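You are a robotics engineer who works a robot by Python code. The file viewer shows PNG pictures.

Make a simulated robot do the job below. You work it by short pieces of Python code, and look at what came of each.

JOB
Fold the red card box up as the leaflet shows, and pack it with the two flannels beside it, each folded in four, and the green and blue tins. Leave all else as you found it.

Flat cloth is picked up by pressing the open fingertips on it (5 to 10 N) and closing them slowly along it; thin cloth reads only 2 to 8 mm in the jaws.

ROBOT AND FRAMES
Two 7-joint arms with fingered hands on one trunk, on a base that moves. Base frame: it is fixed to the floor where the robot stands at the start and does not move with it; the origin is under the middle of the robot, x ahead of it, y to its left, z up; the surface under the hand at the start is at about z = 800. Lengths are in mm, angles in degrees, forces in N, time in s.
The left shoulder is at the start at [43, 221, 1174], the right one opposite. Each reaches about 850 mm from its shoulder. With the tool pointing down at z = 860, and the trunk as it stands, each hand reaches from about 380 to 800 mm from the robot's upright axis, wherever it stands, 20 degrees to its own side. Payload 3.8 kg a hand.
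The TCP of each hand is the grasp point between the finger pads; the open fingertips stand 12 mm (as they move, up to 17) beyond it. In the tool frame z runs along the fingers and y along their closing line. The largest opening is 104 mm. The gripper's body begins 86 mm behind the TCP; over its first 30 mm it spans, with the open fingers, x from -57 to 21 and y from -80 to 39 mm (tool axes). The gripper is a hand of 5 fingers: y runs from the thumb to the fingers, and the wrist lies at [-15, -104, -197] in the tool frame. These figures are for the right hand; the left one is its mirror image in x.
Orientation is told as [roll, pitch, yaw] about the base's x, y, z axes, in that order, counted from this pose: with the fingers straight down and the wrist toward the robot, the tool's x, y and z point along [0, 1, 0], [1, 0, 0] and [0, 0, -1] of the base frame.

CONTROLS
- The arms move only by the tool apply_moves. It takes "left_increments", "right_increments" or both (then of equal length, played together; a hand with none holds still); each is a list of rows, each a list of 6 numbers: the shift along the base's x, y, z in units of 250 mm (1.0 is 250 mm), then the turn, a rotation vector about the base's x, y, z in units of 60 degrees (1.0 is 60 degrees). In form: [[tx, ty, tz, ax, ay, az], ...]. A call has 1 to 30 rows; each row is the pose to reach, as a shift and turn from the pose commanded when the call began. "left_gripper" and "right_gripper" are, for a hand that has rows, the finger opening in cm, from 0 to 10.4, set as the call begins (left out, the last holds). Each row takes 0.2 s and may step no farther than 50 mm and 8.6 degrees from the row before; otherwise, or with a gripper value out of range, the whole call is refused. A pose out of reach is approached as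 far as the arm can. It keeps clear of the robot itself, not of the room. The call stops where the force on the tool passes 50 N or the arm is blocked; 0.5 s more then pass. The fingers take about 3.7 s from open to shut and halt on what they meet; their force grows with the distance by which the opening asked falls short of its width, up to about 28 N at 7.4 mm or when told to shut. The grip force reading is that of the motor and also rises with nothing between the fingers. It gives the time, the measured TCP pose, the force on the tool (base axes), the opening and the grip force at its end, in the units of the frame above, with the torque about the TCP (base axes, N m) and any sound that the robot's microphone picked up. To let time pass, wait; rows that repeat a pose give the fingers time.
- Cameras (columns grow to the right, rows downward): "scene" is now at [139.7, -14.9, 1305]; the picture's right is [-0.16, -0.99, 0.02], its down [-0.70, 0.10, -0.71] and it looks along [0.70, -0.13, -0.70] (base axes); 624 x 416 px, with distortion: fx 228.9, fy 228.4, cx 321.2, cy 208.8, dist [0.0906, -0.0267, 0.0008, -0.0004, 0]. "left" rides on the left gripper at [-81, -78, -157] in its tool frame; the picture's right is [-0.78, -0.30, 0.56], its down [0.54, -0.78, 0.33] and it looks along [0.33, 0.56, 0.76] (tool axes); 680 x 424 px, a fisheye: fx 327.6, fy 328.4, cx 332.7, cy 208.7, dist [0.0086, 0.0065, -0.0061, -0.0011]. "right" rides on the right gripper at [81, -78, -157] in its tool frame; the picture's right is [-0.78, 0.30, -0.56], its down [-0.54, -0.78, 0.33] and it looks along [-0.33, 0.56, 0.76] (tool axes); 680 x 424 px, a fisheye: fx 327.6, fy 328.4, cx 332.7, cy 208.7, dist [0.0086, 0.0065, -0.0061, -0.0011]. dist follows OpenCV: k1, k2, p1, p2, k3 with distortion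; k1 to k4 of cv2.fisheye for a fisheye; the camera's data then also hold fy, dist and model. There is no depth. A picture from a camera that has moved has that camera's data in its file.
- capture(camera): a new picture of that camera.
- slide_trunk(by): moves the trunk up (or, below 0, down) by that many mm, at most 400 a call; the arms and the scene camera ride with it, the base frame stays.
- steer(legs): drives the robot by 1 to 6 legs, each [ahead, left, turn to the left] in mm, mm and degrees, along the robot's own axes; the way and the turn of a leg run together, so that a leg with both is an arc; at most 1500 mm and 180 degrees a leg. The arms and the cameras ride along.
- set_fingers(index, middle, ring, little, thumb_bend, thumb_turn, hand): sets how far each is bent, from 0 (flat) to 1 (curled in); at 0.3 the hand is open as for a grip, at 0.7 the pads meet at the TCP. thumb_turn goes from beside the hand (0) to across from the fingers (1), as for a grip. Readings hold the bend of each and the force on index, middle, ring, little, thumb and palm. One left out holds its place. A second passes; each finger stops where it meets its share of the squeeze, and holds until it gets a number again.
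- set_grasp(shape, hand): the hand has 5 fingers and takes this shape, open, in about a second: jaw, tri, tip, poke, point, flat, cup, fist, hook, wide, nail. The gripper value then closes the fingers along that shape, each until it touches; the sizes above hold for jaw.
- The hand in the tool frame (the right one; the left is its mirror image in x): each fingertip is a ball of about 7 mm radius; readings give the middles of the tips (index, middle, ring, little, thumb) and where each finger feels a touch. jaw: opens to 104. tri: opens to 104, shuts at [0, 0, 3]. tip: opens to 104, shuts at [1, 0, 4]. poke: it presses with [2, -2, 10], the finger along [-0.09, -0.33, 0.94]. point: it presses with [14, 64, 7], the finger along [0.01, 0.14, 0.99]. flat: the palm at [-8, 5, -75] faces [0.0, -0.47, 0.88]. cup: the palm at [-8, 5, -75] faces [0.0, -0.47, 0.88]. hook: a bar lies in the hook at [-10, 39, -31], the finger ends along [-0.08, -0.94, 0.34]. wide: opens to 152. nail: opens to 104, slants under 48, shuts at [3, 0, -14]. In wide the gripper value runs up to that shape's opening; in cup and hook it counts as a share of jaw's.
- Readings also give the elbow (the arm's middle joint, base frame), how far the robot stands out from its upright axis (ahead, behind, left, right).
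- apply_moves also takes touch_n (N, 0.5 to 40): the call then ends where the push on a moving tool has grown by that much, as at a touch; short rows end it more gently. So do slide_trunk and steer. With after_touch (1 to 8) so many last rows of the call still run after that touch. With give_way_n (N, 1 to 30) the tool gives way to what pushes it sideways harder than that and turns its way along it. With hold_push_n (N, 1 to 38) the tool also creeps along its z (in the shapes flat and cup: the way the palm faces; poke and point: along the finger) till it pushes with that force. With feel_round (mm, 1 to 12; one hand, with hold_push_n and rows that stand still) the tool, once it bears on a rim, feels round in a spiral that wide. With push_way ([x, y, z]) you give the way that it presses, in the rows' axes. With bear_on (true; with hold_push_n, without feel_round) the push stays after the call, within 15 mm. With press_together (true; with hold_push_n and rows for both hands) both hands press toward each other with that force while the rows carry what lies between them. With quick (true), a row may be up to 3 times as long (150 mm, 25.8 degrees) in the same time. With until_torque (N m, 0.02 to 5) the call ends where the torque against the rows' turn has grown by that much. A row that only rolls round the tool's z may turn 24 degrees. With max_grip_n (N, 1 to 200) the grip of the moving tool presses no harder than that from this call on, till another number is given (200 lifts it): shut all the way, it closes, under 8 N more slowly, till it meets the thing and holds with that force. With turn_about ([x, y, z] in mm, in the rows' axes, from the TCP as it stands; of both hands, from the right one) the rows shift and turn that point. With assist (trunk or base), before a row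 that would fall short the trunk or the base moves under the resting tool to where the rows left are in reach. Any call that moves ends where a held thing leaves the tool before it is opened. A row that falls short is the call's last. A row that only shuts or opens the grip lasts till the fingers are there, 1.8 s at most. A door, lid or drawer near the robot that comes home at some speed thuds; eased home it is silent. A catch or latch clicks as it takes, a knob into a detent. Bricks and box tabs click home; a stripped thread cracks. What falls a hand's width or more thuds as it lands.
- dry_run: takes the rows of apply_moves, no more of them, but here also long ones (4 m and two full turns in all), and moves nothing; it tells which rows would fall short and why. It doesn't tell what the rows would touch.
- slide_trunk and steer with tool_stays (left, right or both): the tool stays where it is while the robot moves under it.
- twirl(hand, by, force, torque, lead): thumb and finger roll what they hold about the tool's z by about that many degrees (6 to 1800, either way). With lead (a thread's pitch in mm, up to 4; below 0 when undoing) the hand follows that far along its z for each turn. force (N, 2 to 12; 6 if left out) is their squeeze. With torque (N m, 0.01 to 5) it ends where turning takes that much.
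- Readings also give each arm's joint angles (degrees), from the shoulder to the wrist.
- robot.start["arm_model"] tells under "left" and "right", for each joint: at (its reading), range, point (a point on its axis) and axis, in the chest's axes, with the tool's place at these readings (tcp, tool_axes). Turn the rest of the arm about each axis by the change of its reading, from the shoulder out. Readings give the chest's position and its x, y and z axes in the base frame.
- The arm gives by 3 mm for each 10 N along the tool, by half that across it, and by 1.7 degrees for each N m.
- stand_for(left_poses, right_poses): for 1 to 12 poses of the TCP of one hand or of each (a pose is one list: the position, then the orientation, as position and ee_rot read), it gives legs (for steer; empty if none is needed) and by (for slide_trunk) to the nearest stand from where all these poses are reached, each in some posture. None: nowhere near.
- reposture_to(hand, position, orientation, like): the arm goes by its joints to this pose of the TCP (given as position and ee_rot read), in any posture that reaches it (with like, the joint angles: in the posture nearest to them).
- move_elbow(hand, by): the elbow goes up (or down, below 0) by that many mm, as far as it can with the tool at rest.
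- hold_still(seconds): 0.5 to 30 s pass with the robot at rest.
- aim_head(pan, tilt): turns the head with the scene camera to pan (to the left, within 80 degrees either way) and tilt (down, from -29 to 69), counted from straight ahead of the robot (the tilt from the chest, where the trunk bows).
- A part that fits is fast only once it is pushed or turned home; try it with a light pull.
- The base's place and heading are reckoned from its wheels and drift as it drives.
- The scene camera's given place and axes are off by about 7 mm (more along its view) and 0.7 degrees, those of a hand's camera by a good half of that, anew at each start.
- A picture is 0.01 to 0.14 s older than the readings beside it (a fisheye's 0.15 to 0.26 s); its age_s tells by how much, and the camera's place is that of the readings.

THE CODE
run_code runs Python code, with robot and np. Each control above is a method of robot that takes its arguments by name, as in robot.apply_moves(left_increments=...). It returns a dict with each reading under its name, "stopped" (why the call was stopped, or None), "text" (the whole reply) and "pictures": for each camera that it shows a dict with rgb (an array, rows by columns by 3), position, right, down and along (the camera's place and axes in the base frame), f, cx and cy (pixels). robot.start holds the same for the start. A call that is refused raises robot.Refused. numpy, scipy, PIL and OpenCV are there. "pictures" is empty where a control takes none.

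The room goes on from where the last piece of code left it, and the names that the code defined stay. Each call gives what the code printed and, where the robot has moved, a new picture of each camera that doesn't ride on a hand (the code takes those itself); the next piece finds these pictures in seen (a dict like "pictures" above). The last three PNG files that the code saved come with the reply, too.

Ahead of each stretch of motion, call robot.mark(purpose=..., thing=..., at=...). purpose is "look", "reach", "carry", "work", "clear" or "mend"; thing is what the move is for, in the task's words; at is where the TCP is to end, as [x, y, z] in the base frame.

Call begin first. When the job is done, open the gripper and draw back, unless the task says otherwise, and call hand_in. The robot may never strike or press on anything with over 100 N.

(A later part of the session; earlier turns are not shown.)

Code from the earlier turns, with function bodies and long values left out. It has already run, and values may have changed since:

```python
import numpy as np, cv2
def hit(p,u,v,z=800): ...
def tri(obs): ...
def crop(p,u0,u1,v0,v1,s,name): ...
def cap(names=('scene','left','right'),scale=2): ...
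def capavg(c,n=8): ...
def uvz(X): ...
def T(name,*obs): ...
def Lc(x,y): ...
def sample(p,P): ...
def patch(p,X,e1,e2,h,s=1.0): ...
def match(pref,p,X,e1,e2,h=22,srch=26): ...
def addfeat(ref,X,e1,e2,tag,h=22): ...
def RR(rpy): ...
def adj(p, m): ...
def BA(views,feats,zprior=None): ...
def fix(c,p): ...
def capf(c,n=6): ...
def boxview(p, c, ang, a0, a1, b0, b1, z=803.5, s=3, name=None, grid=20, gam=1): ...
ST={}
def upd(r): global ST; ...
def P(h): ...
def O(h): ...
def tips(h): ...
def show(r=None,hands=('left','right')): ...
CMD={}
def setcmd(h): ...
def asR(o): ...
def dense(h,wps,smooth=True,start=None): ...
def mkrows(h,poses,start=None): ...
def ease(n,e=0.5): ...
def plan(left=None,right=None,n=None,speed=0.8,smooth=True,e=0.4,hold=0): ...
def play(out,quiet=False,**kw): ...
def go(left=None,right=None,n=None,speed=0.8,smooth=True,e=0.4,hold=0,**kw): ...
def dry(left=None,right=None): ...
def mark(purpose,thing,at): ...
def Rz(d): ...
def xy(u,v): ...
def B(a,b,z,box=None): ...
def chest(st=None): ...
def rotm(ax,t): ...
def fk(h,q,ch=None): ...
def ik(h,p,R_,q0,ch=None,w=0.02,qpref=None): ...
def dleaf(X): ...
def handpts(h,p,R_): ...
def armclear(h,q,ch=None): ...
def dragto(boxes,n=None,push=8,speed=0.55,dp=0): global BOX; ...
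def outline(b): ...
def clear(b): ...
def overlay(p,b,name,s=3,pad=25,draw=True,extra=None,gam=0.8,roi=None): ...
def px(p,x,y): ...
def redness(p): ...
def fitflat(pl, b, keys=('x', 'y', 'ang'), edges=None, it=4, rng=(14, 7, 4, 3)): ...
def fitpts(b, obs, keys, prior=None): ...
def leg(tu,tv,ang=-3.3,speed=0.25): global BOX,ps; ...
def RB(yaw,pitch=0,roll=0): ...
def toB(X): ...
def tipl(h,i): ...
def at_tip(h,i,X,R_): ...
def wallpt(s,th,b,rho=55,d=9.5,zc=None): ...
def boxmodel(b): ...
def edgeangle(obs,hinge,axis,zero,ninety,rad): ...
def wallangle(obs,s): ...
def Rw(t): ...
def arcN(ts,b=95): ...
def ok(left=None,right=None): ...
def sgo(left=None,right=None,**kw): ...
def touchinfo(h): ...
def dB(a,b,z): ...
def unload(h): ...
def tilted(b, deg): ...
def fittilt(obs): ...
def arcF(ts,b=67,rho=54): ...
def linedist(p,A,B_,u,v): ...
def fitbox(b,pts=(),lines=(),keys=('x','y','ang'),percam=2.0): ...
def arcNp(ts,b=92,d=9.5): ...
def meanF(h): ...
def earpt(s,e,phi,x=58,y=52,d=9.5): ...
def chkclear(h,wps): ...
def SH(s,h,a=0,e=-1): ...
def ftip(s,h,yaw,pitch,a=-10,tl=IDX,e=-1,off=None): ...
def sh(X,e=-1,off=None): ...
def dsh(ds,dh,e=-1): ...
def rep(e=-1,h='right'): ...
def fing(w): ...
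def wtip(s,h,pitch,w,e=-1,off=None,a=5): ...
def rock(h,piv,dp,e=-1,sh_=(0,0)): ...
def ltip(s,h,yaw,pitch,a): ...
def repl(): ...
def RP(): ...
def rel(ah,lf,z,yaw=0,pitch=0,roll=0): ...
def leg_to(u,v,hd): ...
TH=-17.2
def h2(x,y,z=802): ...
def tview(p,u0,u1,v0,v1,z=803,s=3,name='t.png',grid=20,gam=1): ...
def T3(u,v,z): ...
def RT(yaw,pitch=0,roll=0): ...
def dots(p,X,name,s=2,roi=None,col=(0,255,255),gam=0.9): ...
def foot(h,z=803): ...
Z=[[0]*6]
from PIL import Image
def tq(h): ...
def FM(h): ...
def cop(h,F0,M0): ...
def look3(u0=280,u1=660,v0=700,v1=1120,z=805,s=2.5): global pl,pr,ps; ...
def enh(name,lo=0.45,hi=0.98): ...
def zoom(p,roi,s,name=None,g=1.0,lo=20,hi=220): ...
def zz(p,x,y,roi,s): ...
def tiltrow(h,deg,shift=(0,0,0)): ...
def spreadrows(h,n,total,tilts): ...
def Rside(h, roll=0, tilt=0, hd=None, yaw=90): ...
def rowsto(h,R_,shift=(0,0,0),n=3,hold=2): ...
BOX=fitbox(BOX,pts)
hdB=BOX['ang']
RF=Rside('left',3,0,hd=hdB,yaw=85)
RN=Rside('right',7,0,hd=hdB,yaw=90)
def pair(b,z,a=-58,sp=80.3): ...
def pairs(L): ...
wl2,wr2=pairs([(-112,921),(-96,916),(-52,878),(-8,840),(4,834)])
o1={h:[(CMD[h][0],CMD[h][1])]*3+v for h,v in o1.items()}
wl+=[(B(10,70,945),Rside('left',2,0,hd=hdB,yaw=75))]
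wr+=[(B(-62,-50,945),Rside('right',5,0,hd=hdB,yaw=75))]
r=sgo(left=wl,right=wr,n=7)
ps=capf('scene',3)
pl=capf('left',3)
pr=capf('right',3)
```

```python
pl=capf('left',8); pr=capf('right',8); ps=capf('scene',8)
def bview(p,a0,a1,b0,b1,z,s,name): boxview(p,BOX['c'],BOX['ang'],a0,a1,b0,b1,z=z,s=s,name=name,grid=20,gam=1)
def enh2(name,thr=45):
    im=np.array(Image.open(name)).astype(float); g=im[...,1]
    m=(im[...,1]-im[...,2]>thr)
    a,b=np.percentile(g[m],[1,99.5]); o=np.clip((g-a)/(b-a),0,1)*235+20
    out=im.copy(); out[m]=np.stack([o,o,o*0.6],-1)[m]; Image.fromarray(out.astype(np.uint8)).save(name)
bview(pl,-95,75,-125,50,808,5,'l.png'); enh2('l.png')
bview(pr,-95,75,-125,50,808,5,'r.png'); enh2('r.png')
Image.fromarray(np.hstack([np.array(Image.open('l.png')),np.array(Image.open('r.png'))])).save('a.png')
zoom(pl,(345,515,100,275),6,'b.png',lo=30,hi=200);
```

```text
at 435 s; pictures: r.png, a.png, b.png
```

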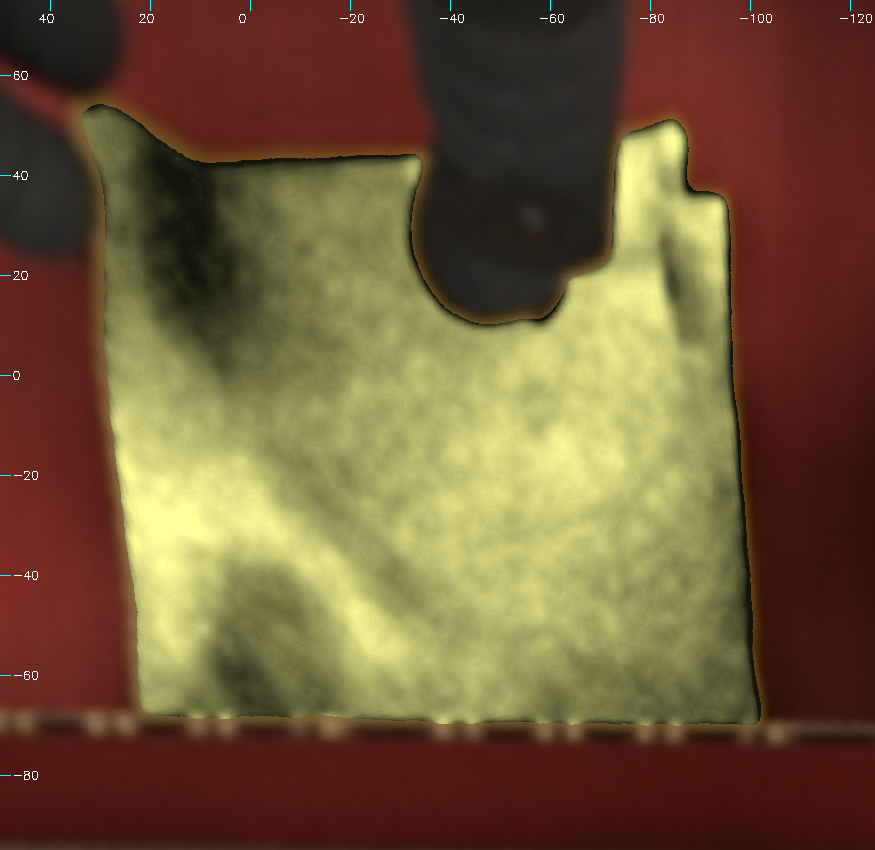

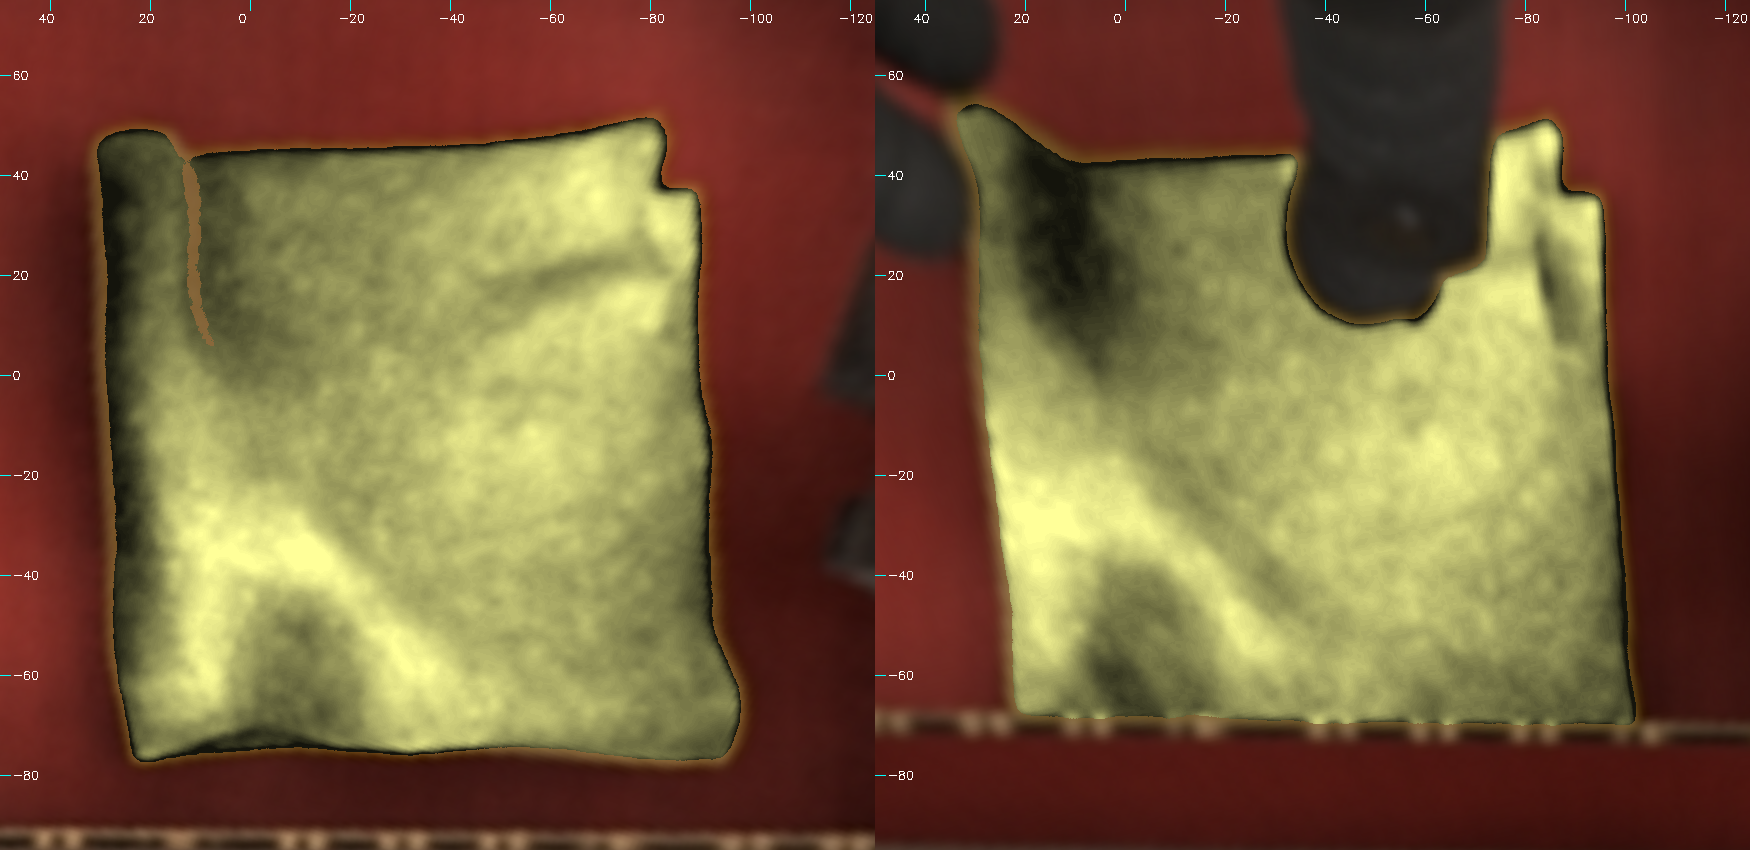

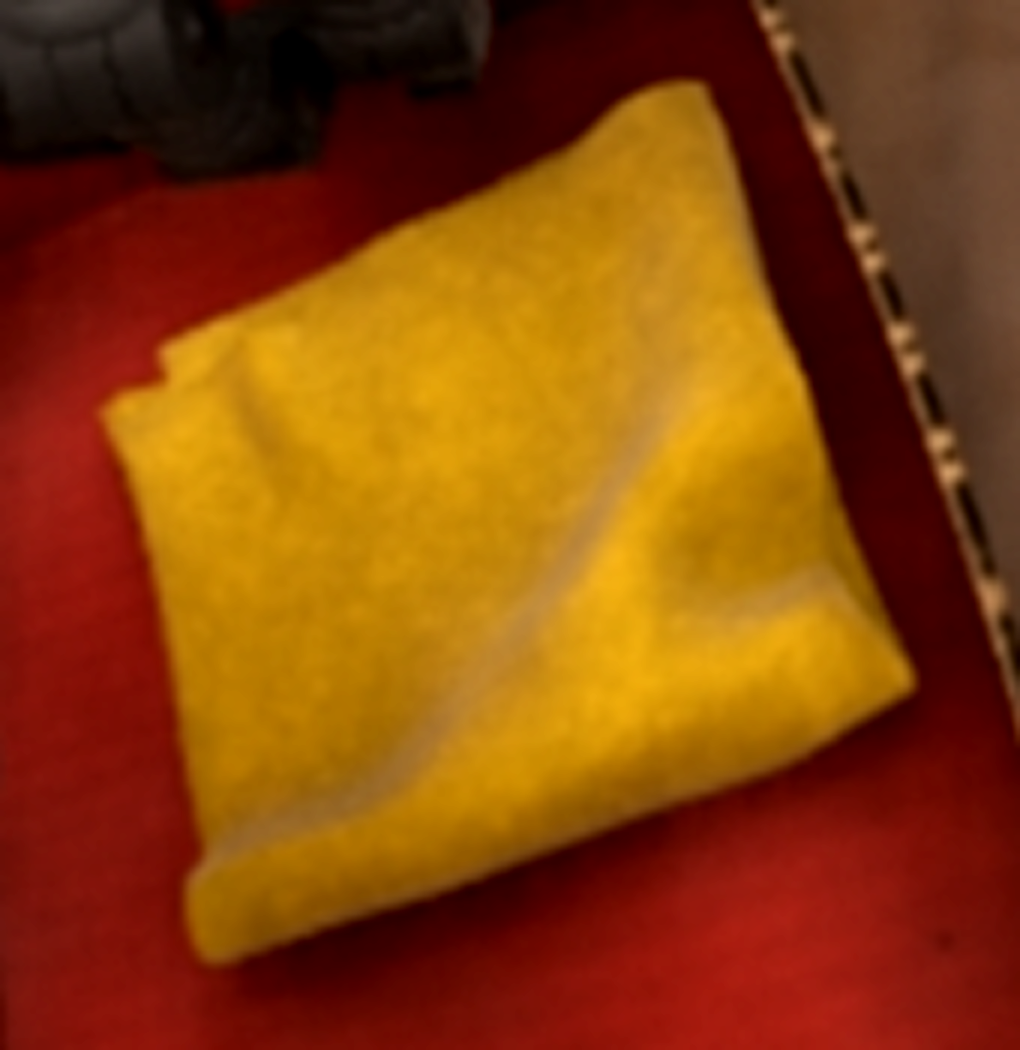

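```python
mark('reach','grey flannel',T3(660,850,830))
wl=[rel(470,95,975,-45),rel(440,105,985,-18)]
wr=[rel(435,-90,975,45),rel(440,-105,985,18)]
r=sgo(left=wl,right=wr,speed=0.9,quiet=True); assert not r['stopped']
r=upd(robot.steer(legs=[leg_to(-48,905,TH)])); setcmd('left'); setcmd('right'); show()
ps=capf('scene',5)
Image.fromarray(ps['rgb']).resize((1248,832),Image.LANCZOS).save('s.png')
tview(ps,260,1000,500,1220,z=804,s=1.5,name='t.png',grid=50); print(uvz(RP()[0]),RP()[1])
```

```text
t 443.7 stopped: None | base [215.4, 868.8, -16.5] chest [219.3, 866.9, 1178.6]
  left [671.5, 844.7, 984.5] [-0.3, -0.1, -34.5] F [0.2, 0.4, -0.2] w 34.6 jaw ff [0.0, 0.1, 0.0, 0.1, 0.0, 0.0] elb [539.0, 1209.0, 1042.0] q [52.9, 46.9, -43.2, 131.0, 47.2, -90.7, 43.8]
  right [611.9, 643.2, 984.9] [-0.1, 0.1, 1.5] F [0.1, -0.3, 0.1] w 34.0 jaw ff [0.0, 0.1, 0.0, 0.1, 0.0, 0.1] elb [310.9, 468.0, 968.8] q [38.9, 29.8, -28.2, 130.7, 34.2, -103.0, 30.5]
[-51.1 893.6   0. ] -16.5
at 444 s; pictures: scene, s.png, t.png
```

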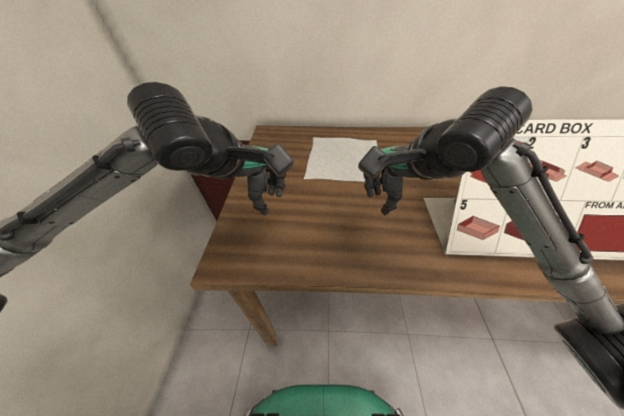

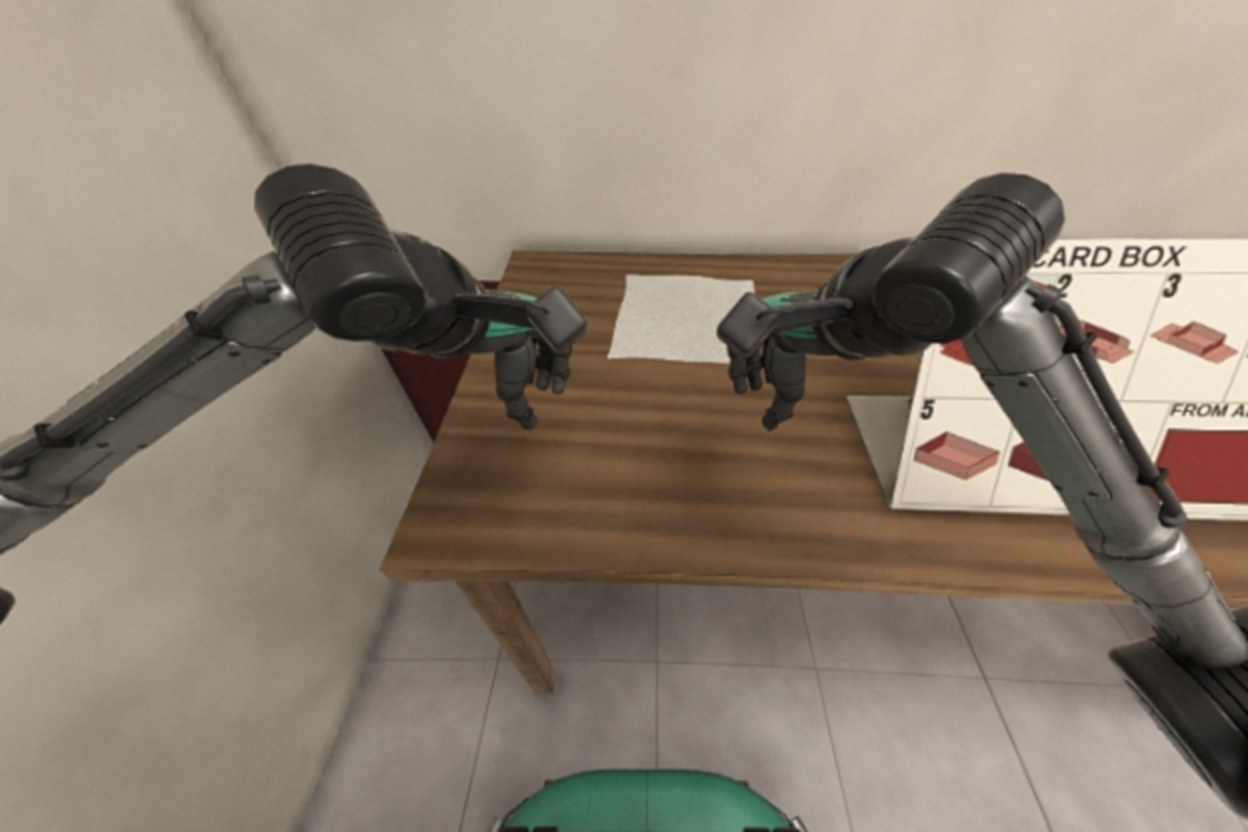

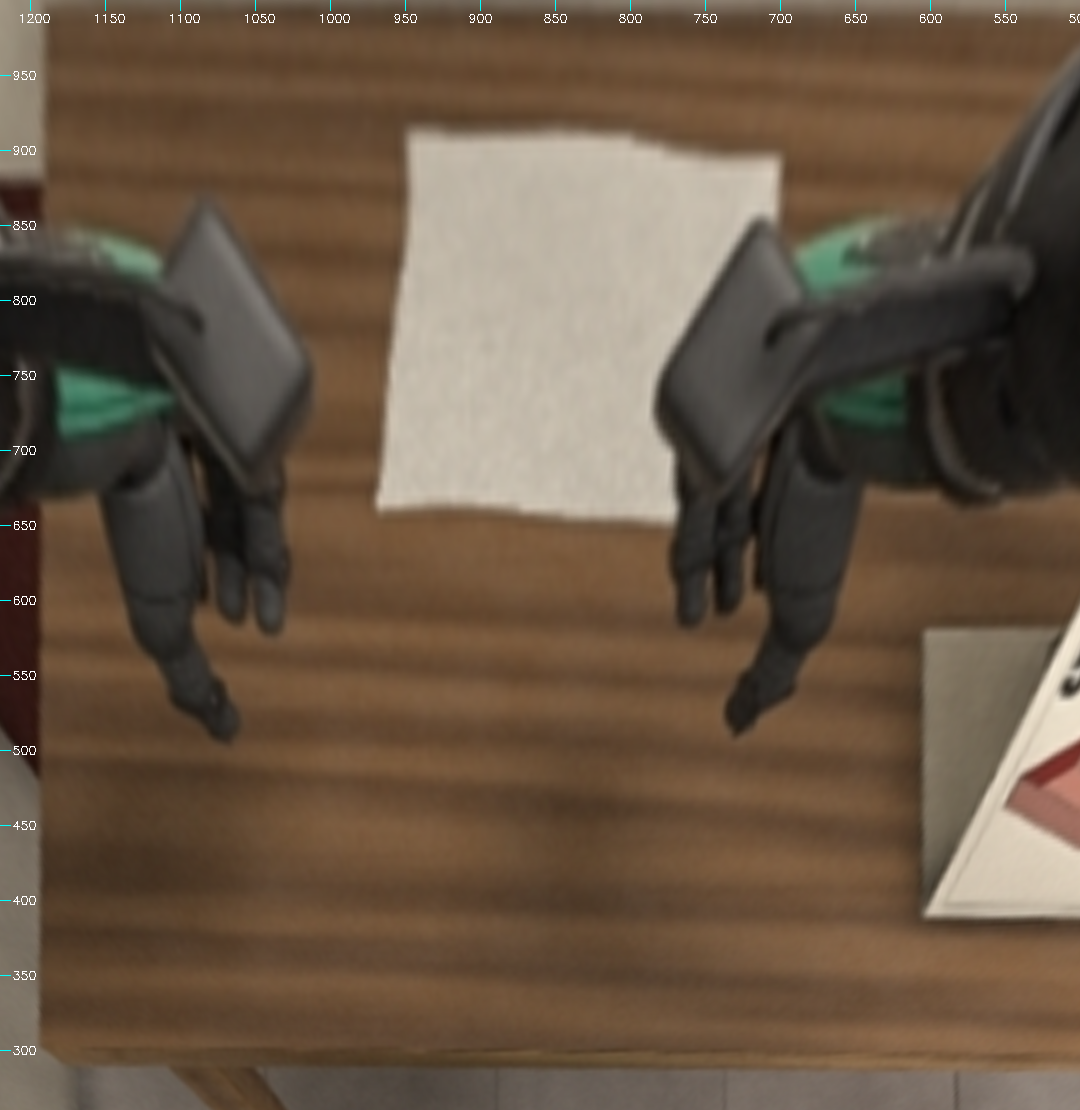

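```python
RL=RT(-18,-0.5); RRt=RT(18,-0.5)
wl=[(T3(560,970,900),RL),(T3(670,944,850),RL),(T3(690,942,818),RL)]
wr=[(T3(555,772,900),RRt),(T3(660,754,850),RRt),(T3(678,752,818),RRt)]
dry(left=wl); dry(right=wr); chkclear('right',wr)
```

```text
dry: left hand would fall short: row 3 (row 3: the arm is stretched; short by 18.0 mm and 0.0 degrees; the last pose is in reach with the trunk moved by -150.0 mm; with assist the robot looks for a place from which the rows are in reach)
left fingertips at the last pose, as now bent (base frame): [[953.0, 676.0, 815.0], [964.0, 689.0, 816.0], [972.0, 703.0, 819.0], [984.0, 714.0, 831.0], [917.0, 709.0, 815.0]]
dry: every row is in reach
right fingertips at the last pose, as now bent (base frame): [[894.0, 523.0, 814.0], [894.0, 506.0, 814.0], [895.0, 489.0, 818.0], [897.0, 475.0, 830.0], [845.0, 516.0, 815.0]]
leaflet clearance [(84, 104), (52, 51), (65, 51)]
at 444 s; pictures: scene
```

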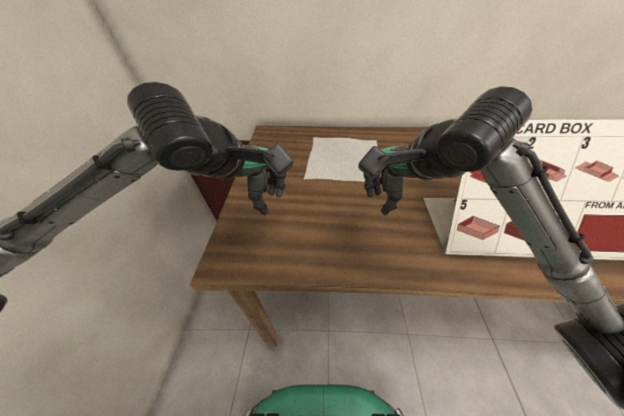

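```python
RL=RT(-18,2.5); RRt=RT(18,2.5)
wl=[(T3(540,975,905),RL),(T3(635,952,848),RL),(T3(654,949,821),RL)]
wr=[(T3(530,772,905),RRt),(T3(622,746,848),RRt),(T3(641,742,821),RRt)]
chkclear('right',wr)
mark('reach','grey flannel: near edge',wr[-1][0])
r=sgo(left=wl,right=wr,speed=0.8,quiet=True); assert not r['stopped']
F0l,M0l=FM('left'); F0r,M0r=FM('right')
for h in('left','right'): print(np.array([uvz(t) for t in tips(h)]))
ps=capf('scene',3); pl=capf('left',3); pr=capf('right',3)
tview(pl,600,940,670,1010,z=802,s=2.5,name='l.png',grid=20); tview(pr,600,940,670,1010,z=802,s=2.5,name='r.png',grid=20)
```

```text
leaflet clearance [(97, 117), (41, 50), (46, 42)]
[[674.1 933.9 816.7]
 [680.6 950.4 818.1]
 [685.1 964.7 820.7]
 [692.7 979.2 832. ]
 [628.7 955.8 819.4]]
[[660.6 753.5 816.5]
 [666.2 737.7 816.3]
 [673.3 721.6 820.3]
 [679.3 708.7 831.5]
 [615.5 732.7 819.9]]
at 446 s; pictures: scene, l.png, r.png
```

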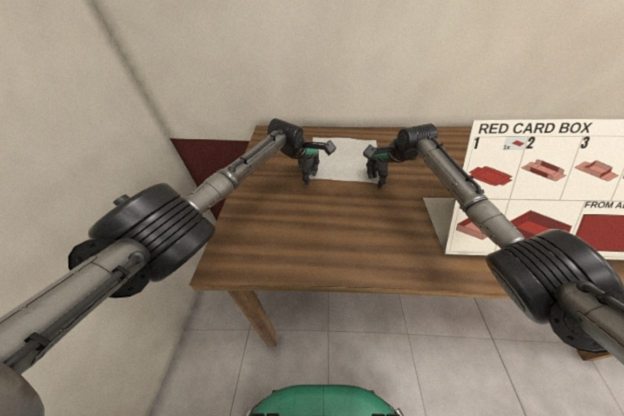

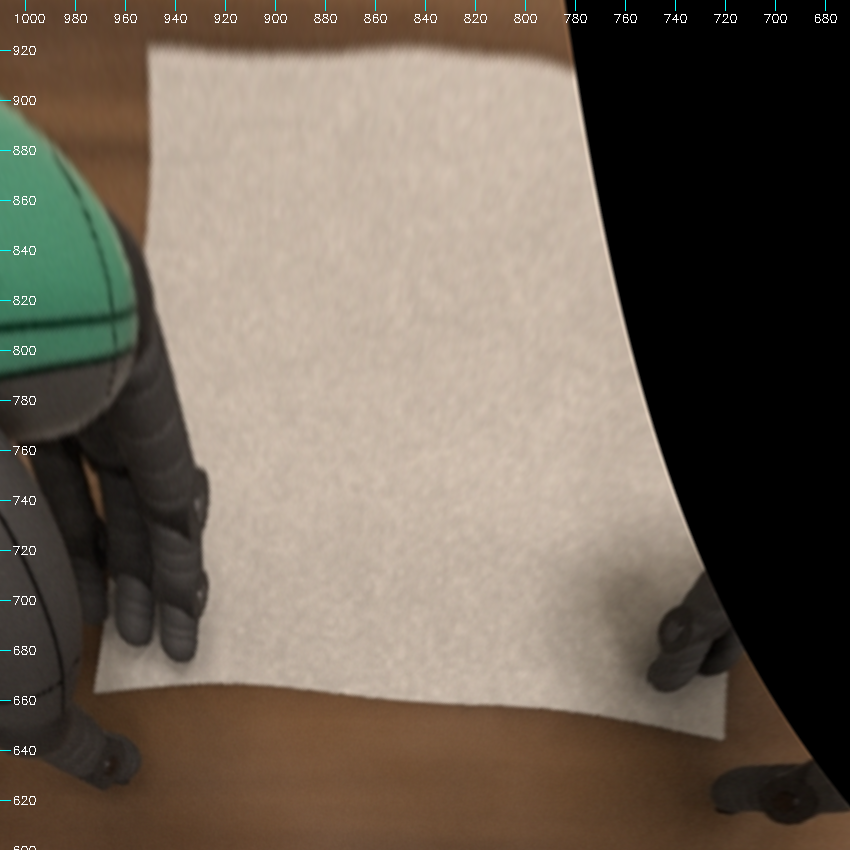

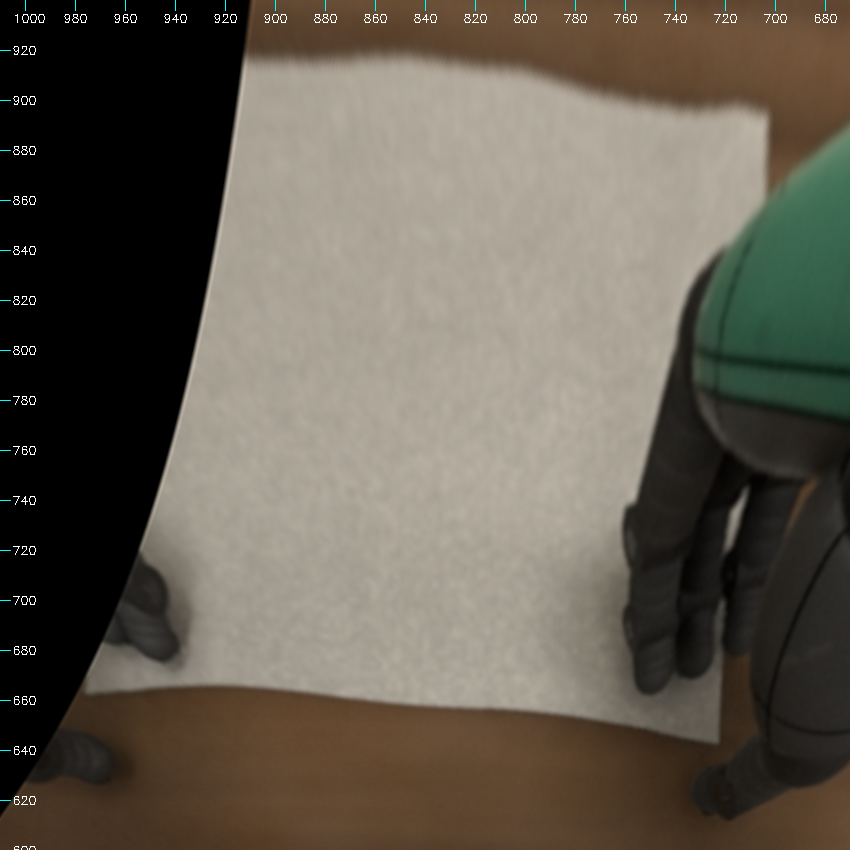

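```python
r=upd(robot.apply_moves(left_increments=Z*5,right_increments=Z*5,hold_push_n=4)); setcmd('left'); setcmd('right')
print(cop('left',F0l,M0l),cop('right',F0r,M0r),uvz(P('left')),uvz(P('right')),ST['left_finger forces'],ST['right_finger forces'])
assert FM('left')[0][2]>2 and FM('right')[0][2]>2
pL,pR=uvz(P('left')),uvz(P('right'))
wl=[(T3(414,979,pL[2]),Rz(3)@O('left'))]; wr=[(T3(415.5,771.5,pR[2]),Rz(3)@O('right'))]
mark('carry','grey flannel: slide it nearer',wr[-1][0])
r=go(left=wl,right=wr,n=16,hold_push_n=4)
print(uvz(P('left')),uvz(P('right')))
look3(340,800,680,1080,z=804,s=2.2)
```

```text
(array([ 0.5, -0. , -4.3]), np.float64(-8.6), np.float64(22.1)) (array([-0.5,  0.5, -3. ]), np.float64(4.9), np.float64(14.8)) [654.3 947.1 816.2] [640.2 740.5 816.3] [0.0, 0.0, 0.0, 0.0, 0.0, 0.0] [0.7, 0.0, 0.0, 0.1, 0.1, 0.0]
t 450.8 stopped: None | base [215.3, 868.6, -16.5] chest [217.9, 865.0, 1178.4]
  left [684.5, 812.6, 816.7] [0.1, 2.0, -32.3] F [0.8, -0.6, 4.3] w 33.8 jaw ff [0.0, 0.1, 0.1, 0.0, 0.1, 0.0] elb [498.9, 1184.2, 974.0] q [36.9, 38.7, -52.1, 115.8, 24.9, -74.8, 42.5]
  right [624.4, 613.8, 816.2] [0.2, 2.3, 3.5] F [0.8, -0.7, 3.2] w 34.7 jaw ff [0.0, 0.0, 0.0, 0.0, 0.1, 0.1] elb [233.0, 472.8, 937.1] q [20.6, 34.0, -30.6, 117.4, 26.0, -75.7, 21.3]
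   > left joints allow a turn about the tool's z of: [210.0, -60.0]
   > right joints allow a turn about the tool's z of: [90.0, -200.0]
[413.6 978.7 816.7] [415.  771.  816.2]
at 451 s; pictures: scene, t.png, l.png, r.png
```

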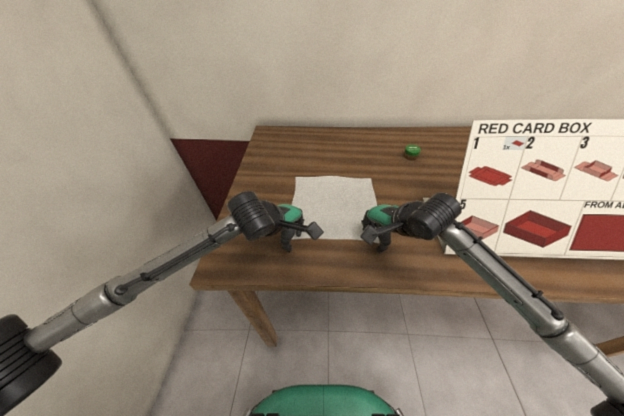

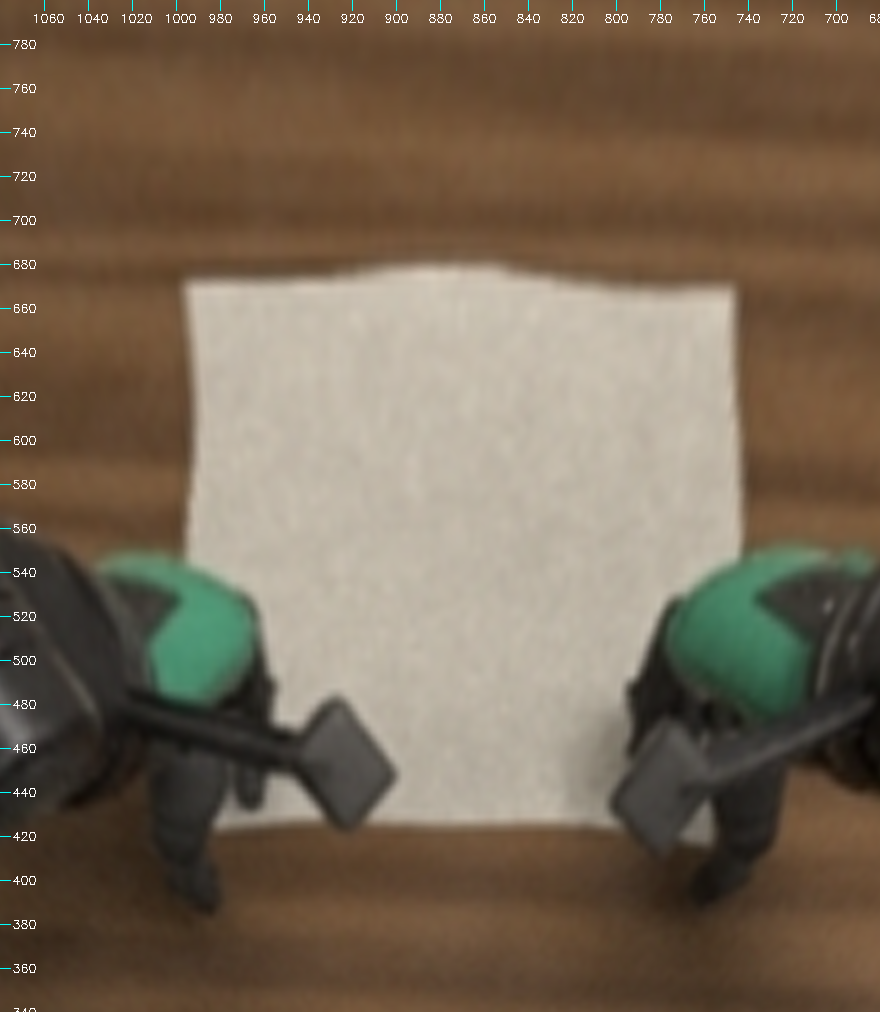

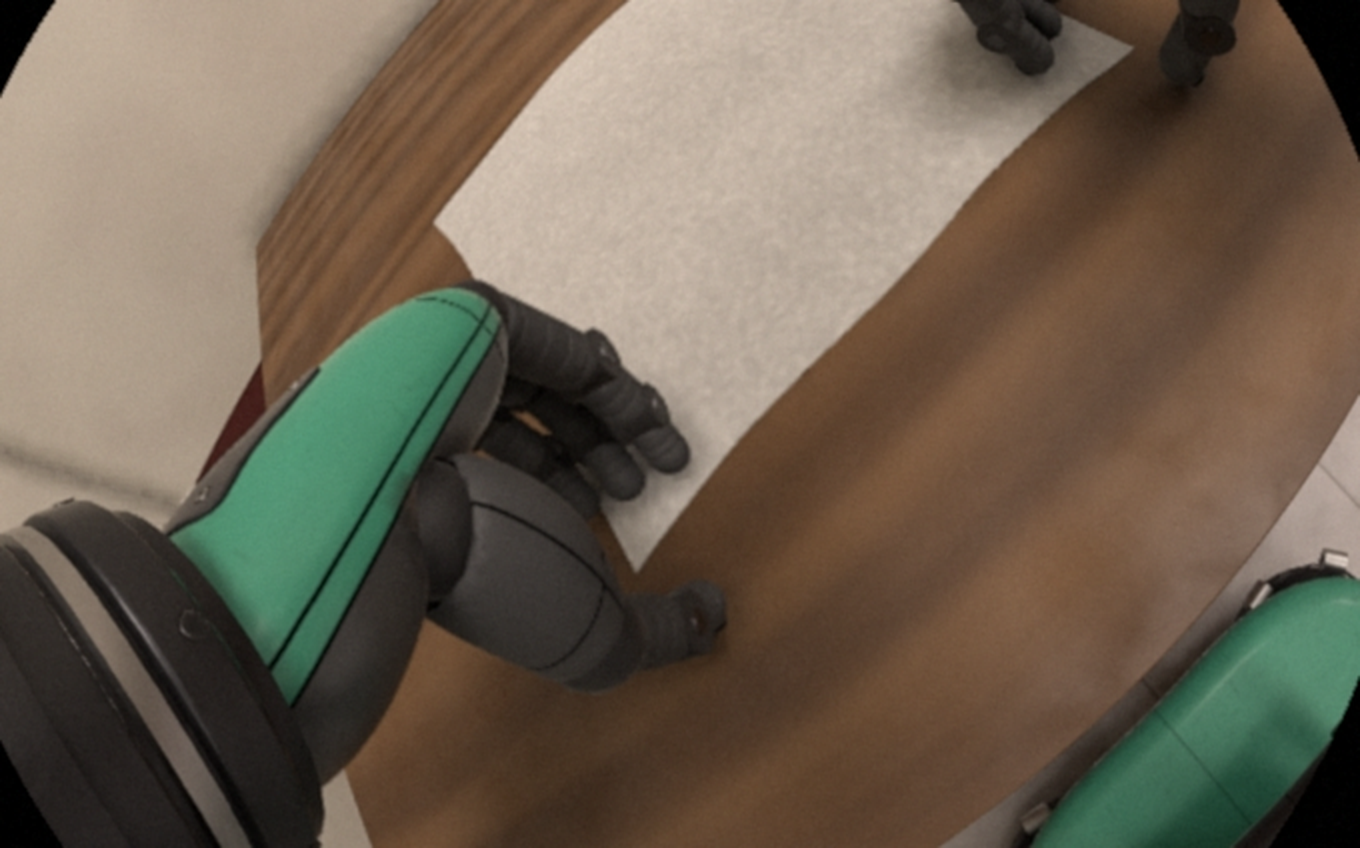

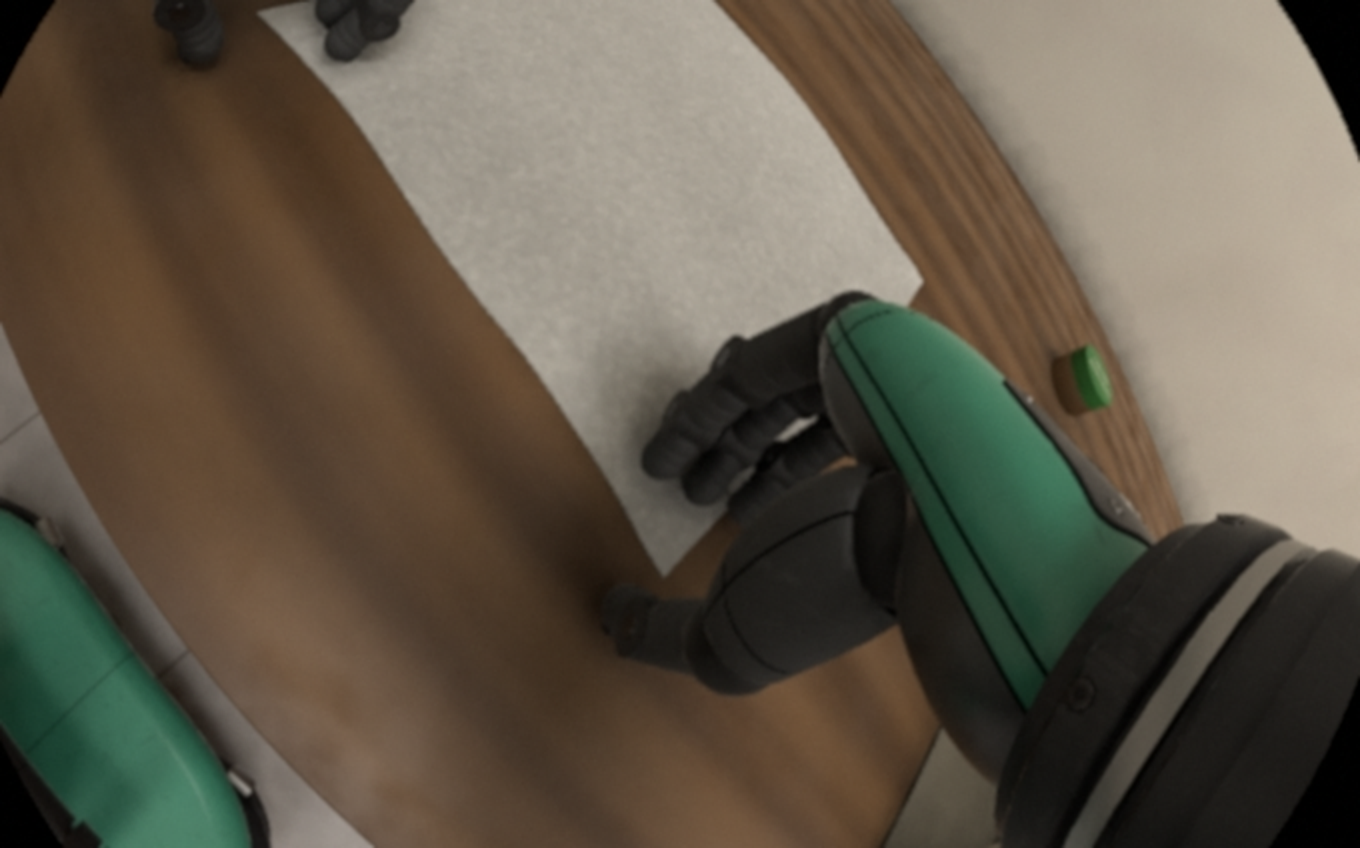

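```python
print('L cam NL',uvz(hit(pl,637/2-.25,574/2-.25,802)),'FL',uvz(hit(pl,434/2-.25,221/2-.25,802)),'NR',uvz(hit(pl,1134/2-.25,46/2-.25,802)))
print('R cam NR',uvz(hit(pr,665/2-.25,577/2-.25,802)),'FR',uvz(hit(pr,924/2-.25,280/2-.25,802)),'NL',uvz(hit(pr,258/2-.25,12/2-.25,802)))
print(uvz(tri([(pl,637/2-.25,574/2-.25),(pr,258/2-.25,12/2-.25)])[0]),uvz(tri([(pl,1134/2-.25,46/2-.25),(pr,665/2-.25,577/2-.25)])[0]))
print(uvz(hit(ps,412,148,835)))
```

```text
L cam NL [ 417.6 1002.5  802. ] FL [671.7 996.4 802. ] NR [413.9 756.6 802. ]
R cam NR [415.  754.7 802. ] FR [665.4 745.3 802. ] NL [420.  998.5 802. ]
[ 423.4 1006.6  793.7] [415.8 753.9 799.4]
[791.9 593.7 835. ]
at 451 s; pictures: none, as the robot has not moved
```

```python
unload('left');unload('right')
RL=RT(-12,-0.6); RRt=RT(12,0.0)
wl=[(T3(418,978,830),O('left')),(T3(480,976,842),RL),(T3(540,975,832),RL),(T3(545,975,819),RL)]
wr=[(T3(419,771,830),O('right')),(T3(478,769,842),RRt),(T3(536,768,832),RRt),(T3(541,768,819),RRt)]
chkclear('right',wr+[(T3(541,768,960),RRt)])
mark('reach','grey flannel: middle line for the first fold',wr[-1][0])
r=sgo(left=wl,right=wr,n=9,quiet=True); assert not r['stopped']
F0l,M0l=FM('left'); F0r,M0r=FM('right')
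r=upd(robot.apply_moves(left_increments=Z*5,right_increments=Z*5,hold_push_n=8)); setcmd('left'); setcmd('right'); show()
print(cop('left',F0l,M0l),cop('right',F0r,M0r))
for h in('left','right'): print(np.array([uvz(t) for t in tips(h)]))
```

```text
leaflet clearance [(108, 154), (103, 135), (83, 101), (79, 96), (102, 137)]
t 454.7 stopped: None | base [215.3, 868.6, -16.5] chest [217.1, 865.7, 1178.4]
  left [808.8, 770.4, 815.5] [0.1, -0.3, -29.2] F [1.3, 0.9, 7.7] w 34.9 jaw ff [0.0, 0.1, 0.0, 0.0, 0.0, 0.1] elb [539.0, 1105.1, 984.1] q [48.9, 24.4, -50.4, 85.9, 26.9, -66.4, 32.6]
  right [744.4, 574.2, 815.1] [-0.2, 0.1, -5.0] F [-0.6, -0.5, 8.5] w 36.0 jaw ff [0.0, 0.1, 0.1, 0.0, 0.1, 0.1] elb [323.8, 505.1, 948.9] q [37.3, 21.8, -32.1, 90.0, 22.0, -70.6, 19.6]
   > left_mean force: [0.81, 0.65, 5.44]
   > right_mean force: [-0.35, -0.3, 6.15]
   > left joints allow a turn about the tool's z of: [90.0, -100.0]
   > right joints allow a turn about the tool's z of: [120.0, -100.0]
(array([ 1.2,  0.6, -8. ]), np.float64(-8.5), np.float64(-2.8)) (array([-0.2, -0.7, -8.3]), np.float64(-1.8), np.float64(-23.1))
[[ 567.3  963.8  811.9]
 [ 571.   980.7  812.8]
 [ 574.8  995.6  815.9]
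 [ 580.3 1011.   827.3]
 [ 519.8  980.9  812.2]]
[[563.2 779.3 811.2]
 [566.6 762.9 810.9]
 [572.4 746.3 815.4]
 [576.6 732.8 826.7]
 [516.7 762.2 812.4]]
at 455 s; pictures: scene
```

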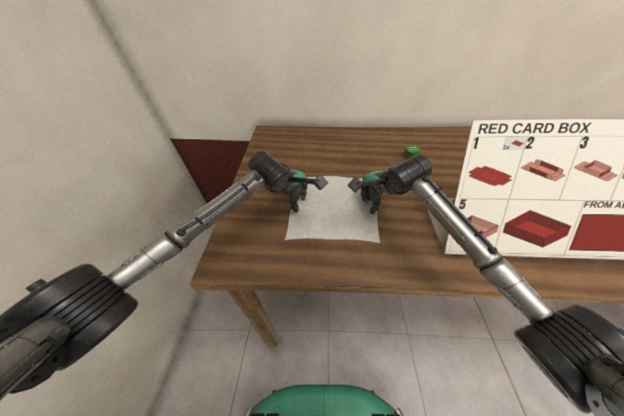

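```python
r=upd(robot.apply_moves(right_increments=[tiltrow('right',0.5)]+[tiltrow('right',0.95)]*2,hold_push_n=8)); setcmd('right')
cl,cr=cop('left',F0l,M0l),cop('right',F0r,M0r); print(cl,cr,ST['right_finger forces'])
if abs(cr[2])<16 and abs(cl[2])<16:
    mark('work','grey flannel: pinch the middle line',P('right'))
    r=upd(robot.apply_moves(left_increments=Z*8,right_increments=Z*8,left_gripper=0,right_gripper=0,hold_push_n=8)); setcmd('left'); setcmd('right'); show()
    print(ST['left_grasp_force'],ST['right_grasp_force'],ST['left_fingertips'],ST['right_fingertips'])
    look3(340,800,680,1080,z=804,s=2.2)
```

```text
(array([ 0.3, -0.5, -8.8]), np.float64(-6.8), np.float64(5.5)) (array([ 0.3,  0.6, -5.3]), np.float64(-2.5), np.float64(19.7)) [0.2, 0.0, 0.0, 0.0, 0.0, 0.0]
at 456 s; pictures: scene
```

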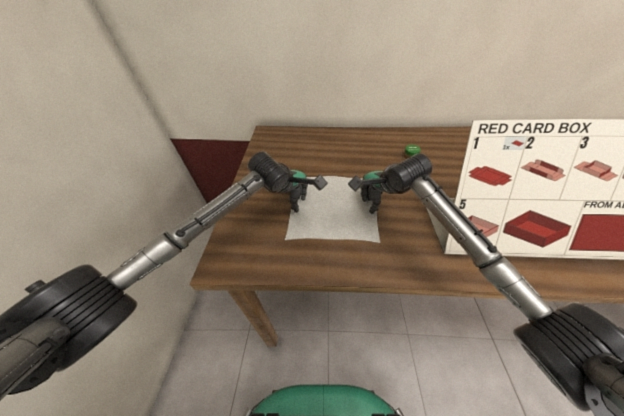

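```python
r=upd(robot.apply_moves(right_increments=[tiltrow('right',-0.3)]*3,hold_push_n=9)); setcmd('right')
cl,cr=cop('left',F0l,M0l),cop('right',F0r,M0r); print(cl,cr,ST['right_finger forces'])
if abs(cr[2])<17 and abs(cl[2])<17:
    mark('work','grey flannel: pinch the middle line',P('right'))
    r=upd(robot.apply_moves(left_increments=Z*8,right_increments=Z*8,left_gripper=0,right_gripper=0,hold_push_n=8)); setcmd('left'); setcmd('right'); show()
    print(ST['left_grasp_force'],ST['right_grasp_force'],ST['left_fingertips'],ST['right_fingertips'])
    look3(340,800,680,1080,z=804,s=2.2)
```

```text
(array([ 0. , -0.1, -1.3]), np.float64(-27.3), np.float64(16.0)) (array([-0.1, -0.9, -3. ]), np.float64(5.8), np.float64(29.6)) [0.1, 0.0, 0.1, 0.0, 0.0, 0.0]
at 457 s; pictures: scene
```

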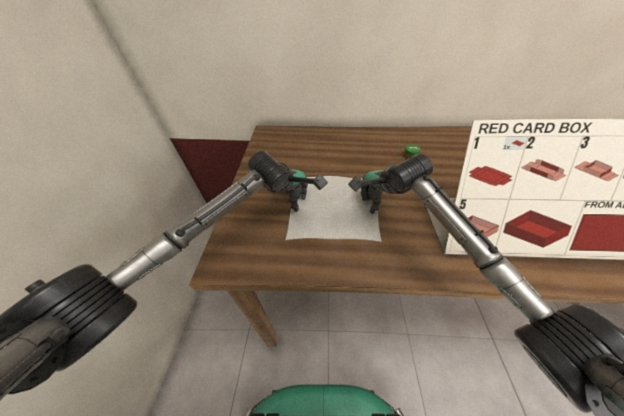

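```python
print(ST['text'])
r=upd(robot.apply_moves(left_increments=Z*5,right_increments=Z*5,hold_push_n=8)); setcmd('left'); setcmd('right')
cl,cr=cop('left',F0l,M0l),cop('right',F0r,M0r); print(cl,cr,ST['right_finger forces'],ST['chest position'],ST['left_ee_rot'],ST['right_ee_rot'],uvz(P('left')),uvz(P('right')))
```

```text
clock: 456.9
left_position: [810.1, 769.6, 816.2]
left_ee_rot: [-0.1, -0.7, -29.3]
left_contact_force: [0.1, 0.2, 1.0]
left_mean force: [-0.57, 0.2, 9.01]
left_moment: [-0.07, 0.0, -0.03]
left_grip_width: 33.8
left_grasp_force: 0.1
left_shape: jaw
left_bend: [0.56, 0.57, 0.57, 0.57, 0.57, 1.0]
left_finger forces: [0.0, 0.1, 0.1, 0.0, 0.1, 0.0]
left_fingertips: [[-6.4, 24.3, 4.5], [11.1, 23.6, 4.2], [26.3, 25.1, -0.2], [42.5, 27.3, -11.6], [0.8, -23.6, 2.8]]
left_joint angles: [48.7, 24.5, -50.2, 86.3, 26.9, -66.0, 32.7]
left_elbow: [539.0, 1105.8, 982.9]
right_position: [746.3, 573.8, 815.9]
right_ee_rot: [0.2, 0.1, -4.8]
right_contact_force: [-0.8, -0.4, 3.2]
right_mean force: [1.46, 0.04, 6.42]
right_moment: [0.04, -0.06, 0.01]
right_grip_width: 33.1
right_grasp_force: 0.1
right_shape: jaw
right_bend: [0.56, 0.56, 0.57, 0.57, 0.57, 1.0]
right_finger forces: [0.1, 0.0, 0.1, 0.0, 0.0, 0.0]
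right_fingertips: [[6.0, 24.9, 4.3], [-11.1, 25.1, 4.4], [-27.8, 24.8, 0.2], [-42.5, 26.9, -11.5], [0.1, -26.5, 2.5]]
right_joint angles: [37.4, 21.8, -31.9, 89.9, 22.5, -70.4, 19.3]
right_elbow: [324.1, 505.0, 949.9]
right joints allow a turn about the tool's z of: [110.0, -90.0]
trunk travel left (down, up): [-250.0, 206.0]
robot x, y, heading: [215.3, 868.5, -16.5]
stands out: [660.0, 370.0, 400.0, 390.0]
chest position: [218.4, 864.9, 1178.4]
chest axes: [[0.9527, -0.2825, -0.1121], [0.2842, 0.9588, 0.0], [0.1075, -0.0318, 0.9937]]
head pan, tilt: [0.0, 42.0]
stopped in row 3 (right hand): the held thing left the tool; the commanded pose is now the measured one
(array([ 0.5, -1. , -9.5]), np.float64(-5.9), np.float64(-21.2)) (array([-0. , -0.5, -6.9]), np.float64(0.6), np.float64(-26.8)) [0.0, 0.1, 0.0, 0.1, 0.0, 0.1] [216.9, 865.7, 1178.5] [-0.2, -0.7, -29.3] [0.1, 0.3, -4.8] [545.7 974.3 816.1] [542.5 768.9 815.5]
at 458 s; pictures: scene
```

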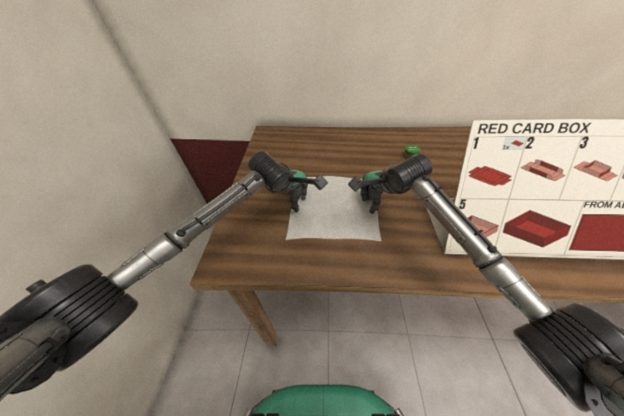

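```python
r=upd(robot.apply_moves(left_increments=[tiltrow('left',0.4)]*4,right_increments=[tiltrow('right',0.5)]*4,hold_push_n=9)); setcmd('left'); setcmd('right')
cl,cr=cop('left',F0l,M0l),cop('right',F0r,M0r); print(r['stopped'],cl,cr,ST['right_finger forces'],ST['left_ee_rot'],ST['right_ee_rot'])
if abs(cr[2])<17 and abs(cl[2])<17 and not r['stopped']:
    mark('work','grey flannel: pinch the middle line',P('right'))
    r=upd(robot.apply_moves(left_increments=Z*8,right_increments=Z*8,left_gripper=0,right_gripper=0,hold_push_n=9)); setcmd('left'); setcmd('right'); show()
    print(ST['left_grasp_force'],ST['right_grasp_force'],ST['left_fingertips'],ST['right_fingertips'])
    look3(340,800,680,1080,z=804,s=2.2)
```

```text
None (array([ 0.4, -0.5, -9.2]), np.float64(-6.2), np.float64(15.0)) (array([ -0.4,  -0.6, -10.6]), np.float64(-1.2), np.float64(-7.8)) [0.4, 0.0, 0.1, 0.0, 0.0, 0.0] [-0.3, -0.6, -29.3] [0.3, 0.2, -4.8]
t 463.1 stopped: None | base [215.3, 868.6, -16.5] chest [216.8, 865.8, 1178.5]
  left [809.6, 768.2, 815.9] [-0.5, -0.6, -29.4] F [-1.0, -1.6, 9.0] w 0.0 jaw ff [0.2, 0.0, 0.1, 0.0, 0.0, 0.0] elb [539.0, 1103.9, 983.0] q [48.8, 24.2, -50.1, 85.6, 27.2, -65.7, 32.4]
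  right [746.5, 575.3, 815.1] [0.3, 0.3, -4.7] F [0.1, 1.6, 8.9] w 0.0 jaw ff [0.0, 0.0, 0.1, 0.0, 0.1, 0.1] elb [325.9, 505.9, 950.0] q [37.7, 21.5, -32.0, 89.1, 22.7, -70.3, 19.1]
   > left_mean force: [-1.17, -1.65, 8.85]
   > right_mean force: [0.55, 1.58, 8.57]
   > left joints allow a turn about the tool's z of: [90.0, -100.0]
   > right joints allow a turn about the tool's z of: [110.0, -90.0]
28.5 28.5 [[-7.7, 7.4, 5.6], [13.1, -0.1, 3.5], [28.0, 0.1, -0.3], [42.1, 1.7, -12.0], [-0.7, -4.4, 2.0]] [[5.5, 3.2, 4.2], [-12.1, 1.4, 3.1], [-28.1, -0.8, 0.3], [-42.8, 1.1, -12.1], [-2.4, -5.6, 1.8]]
at 463 s; pictures: scene, t.png, l.png, r.png
```

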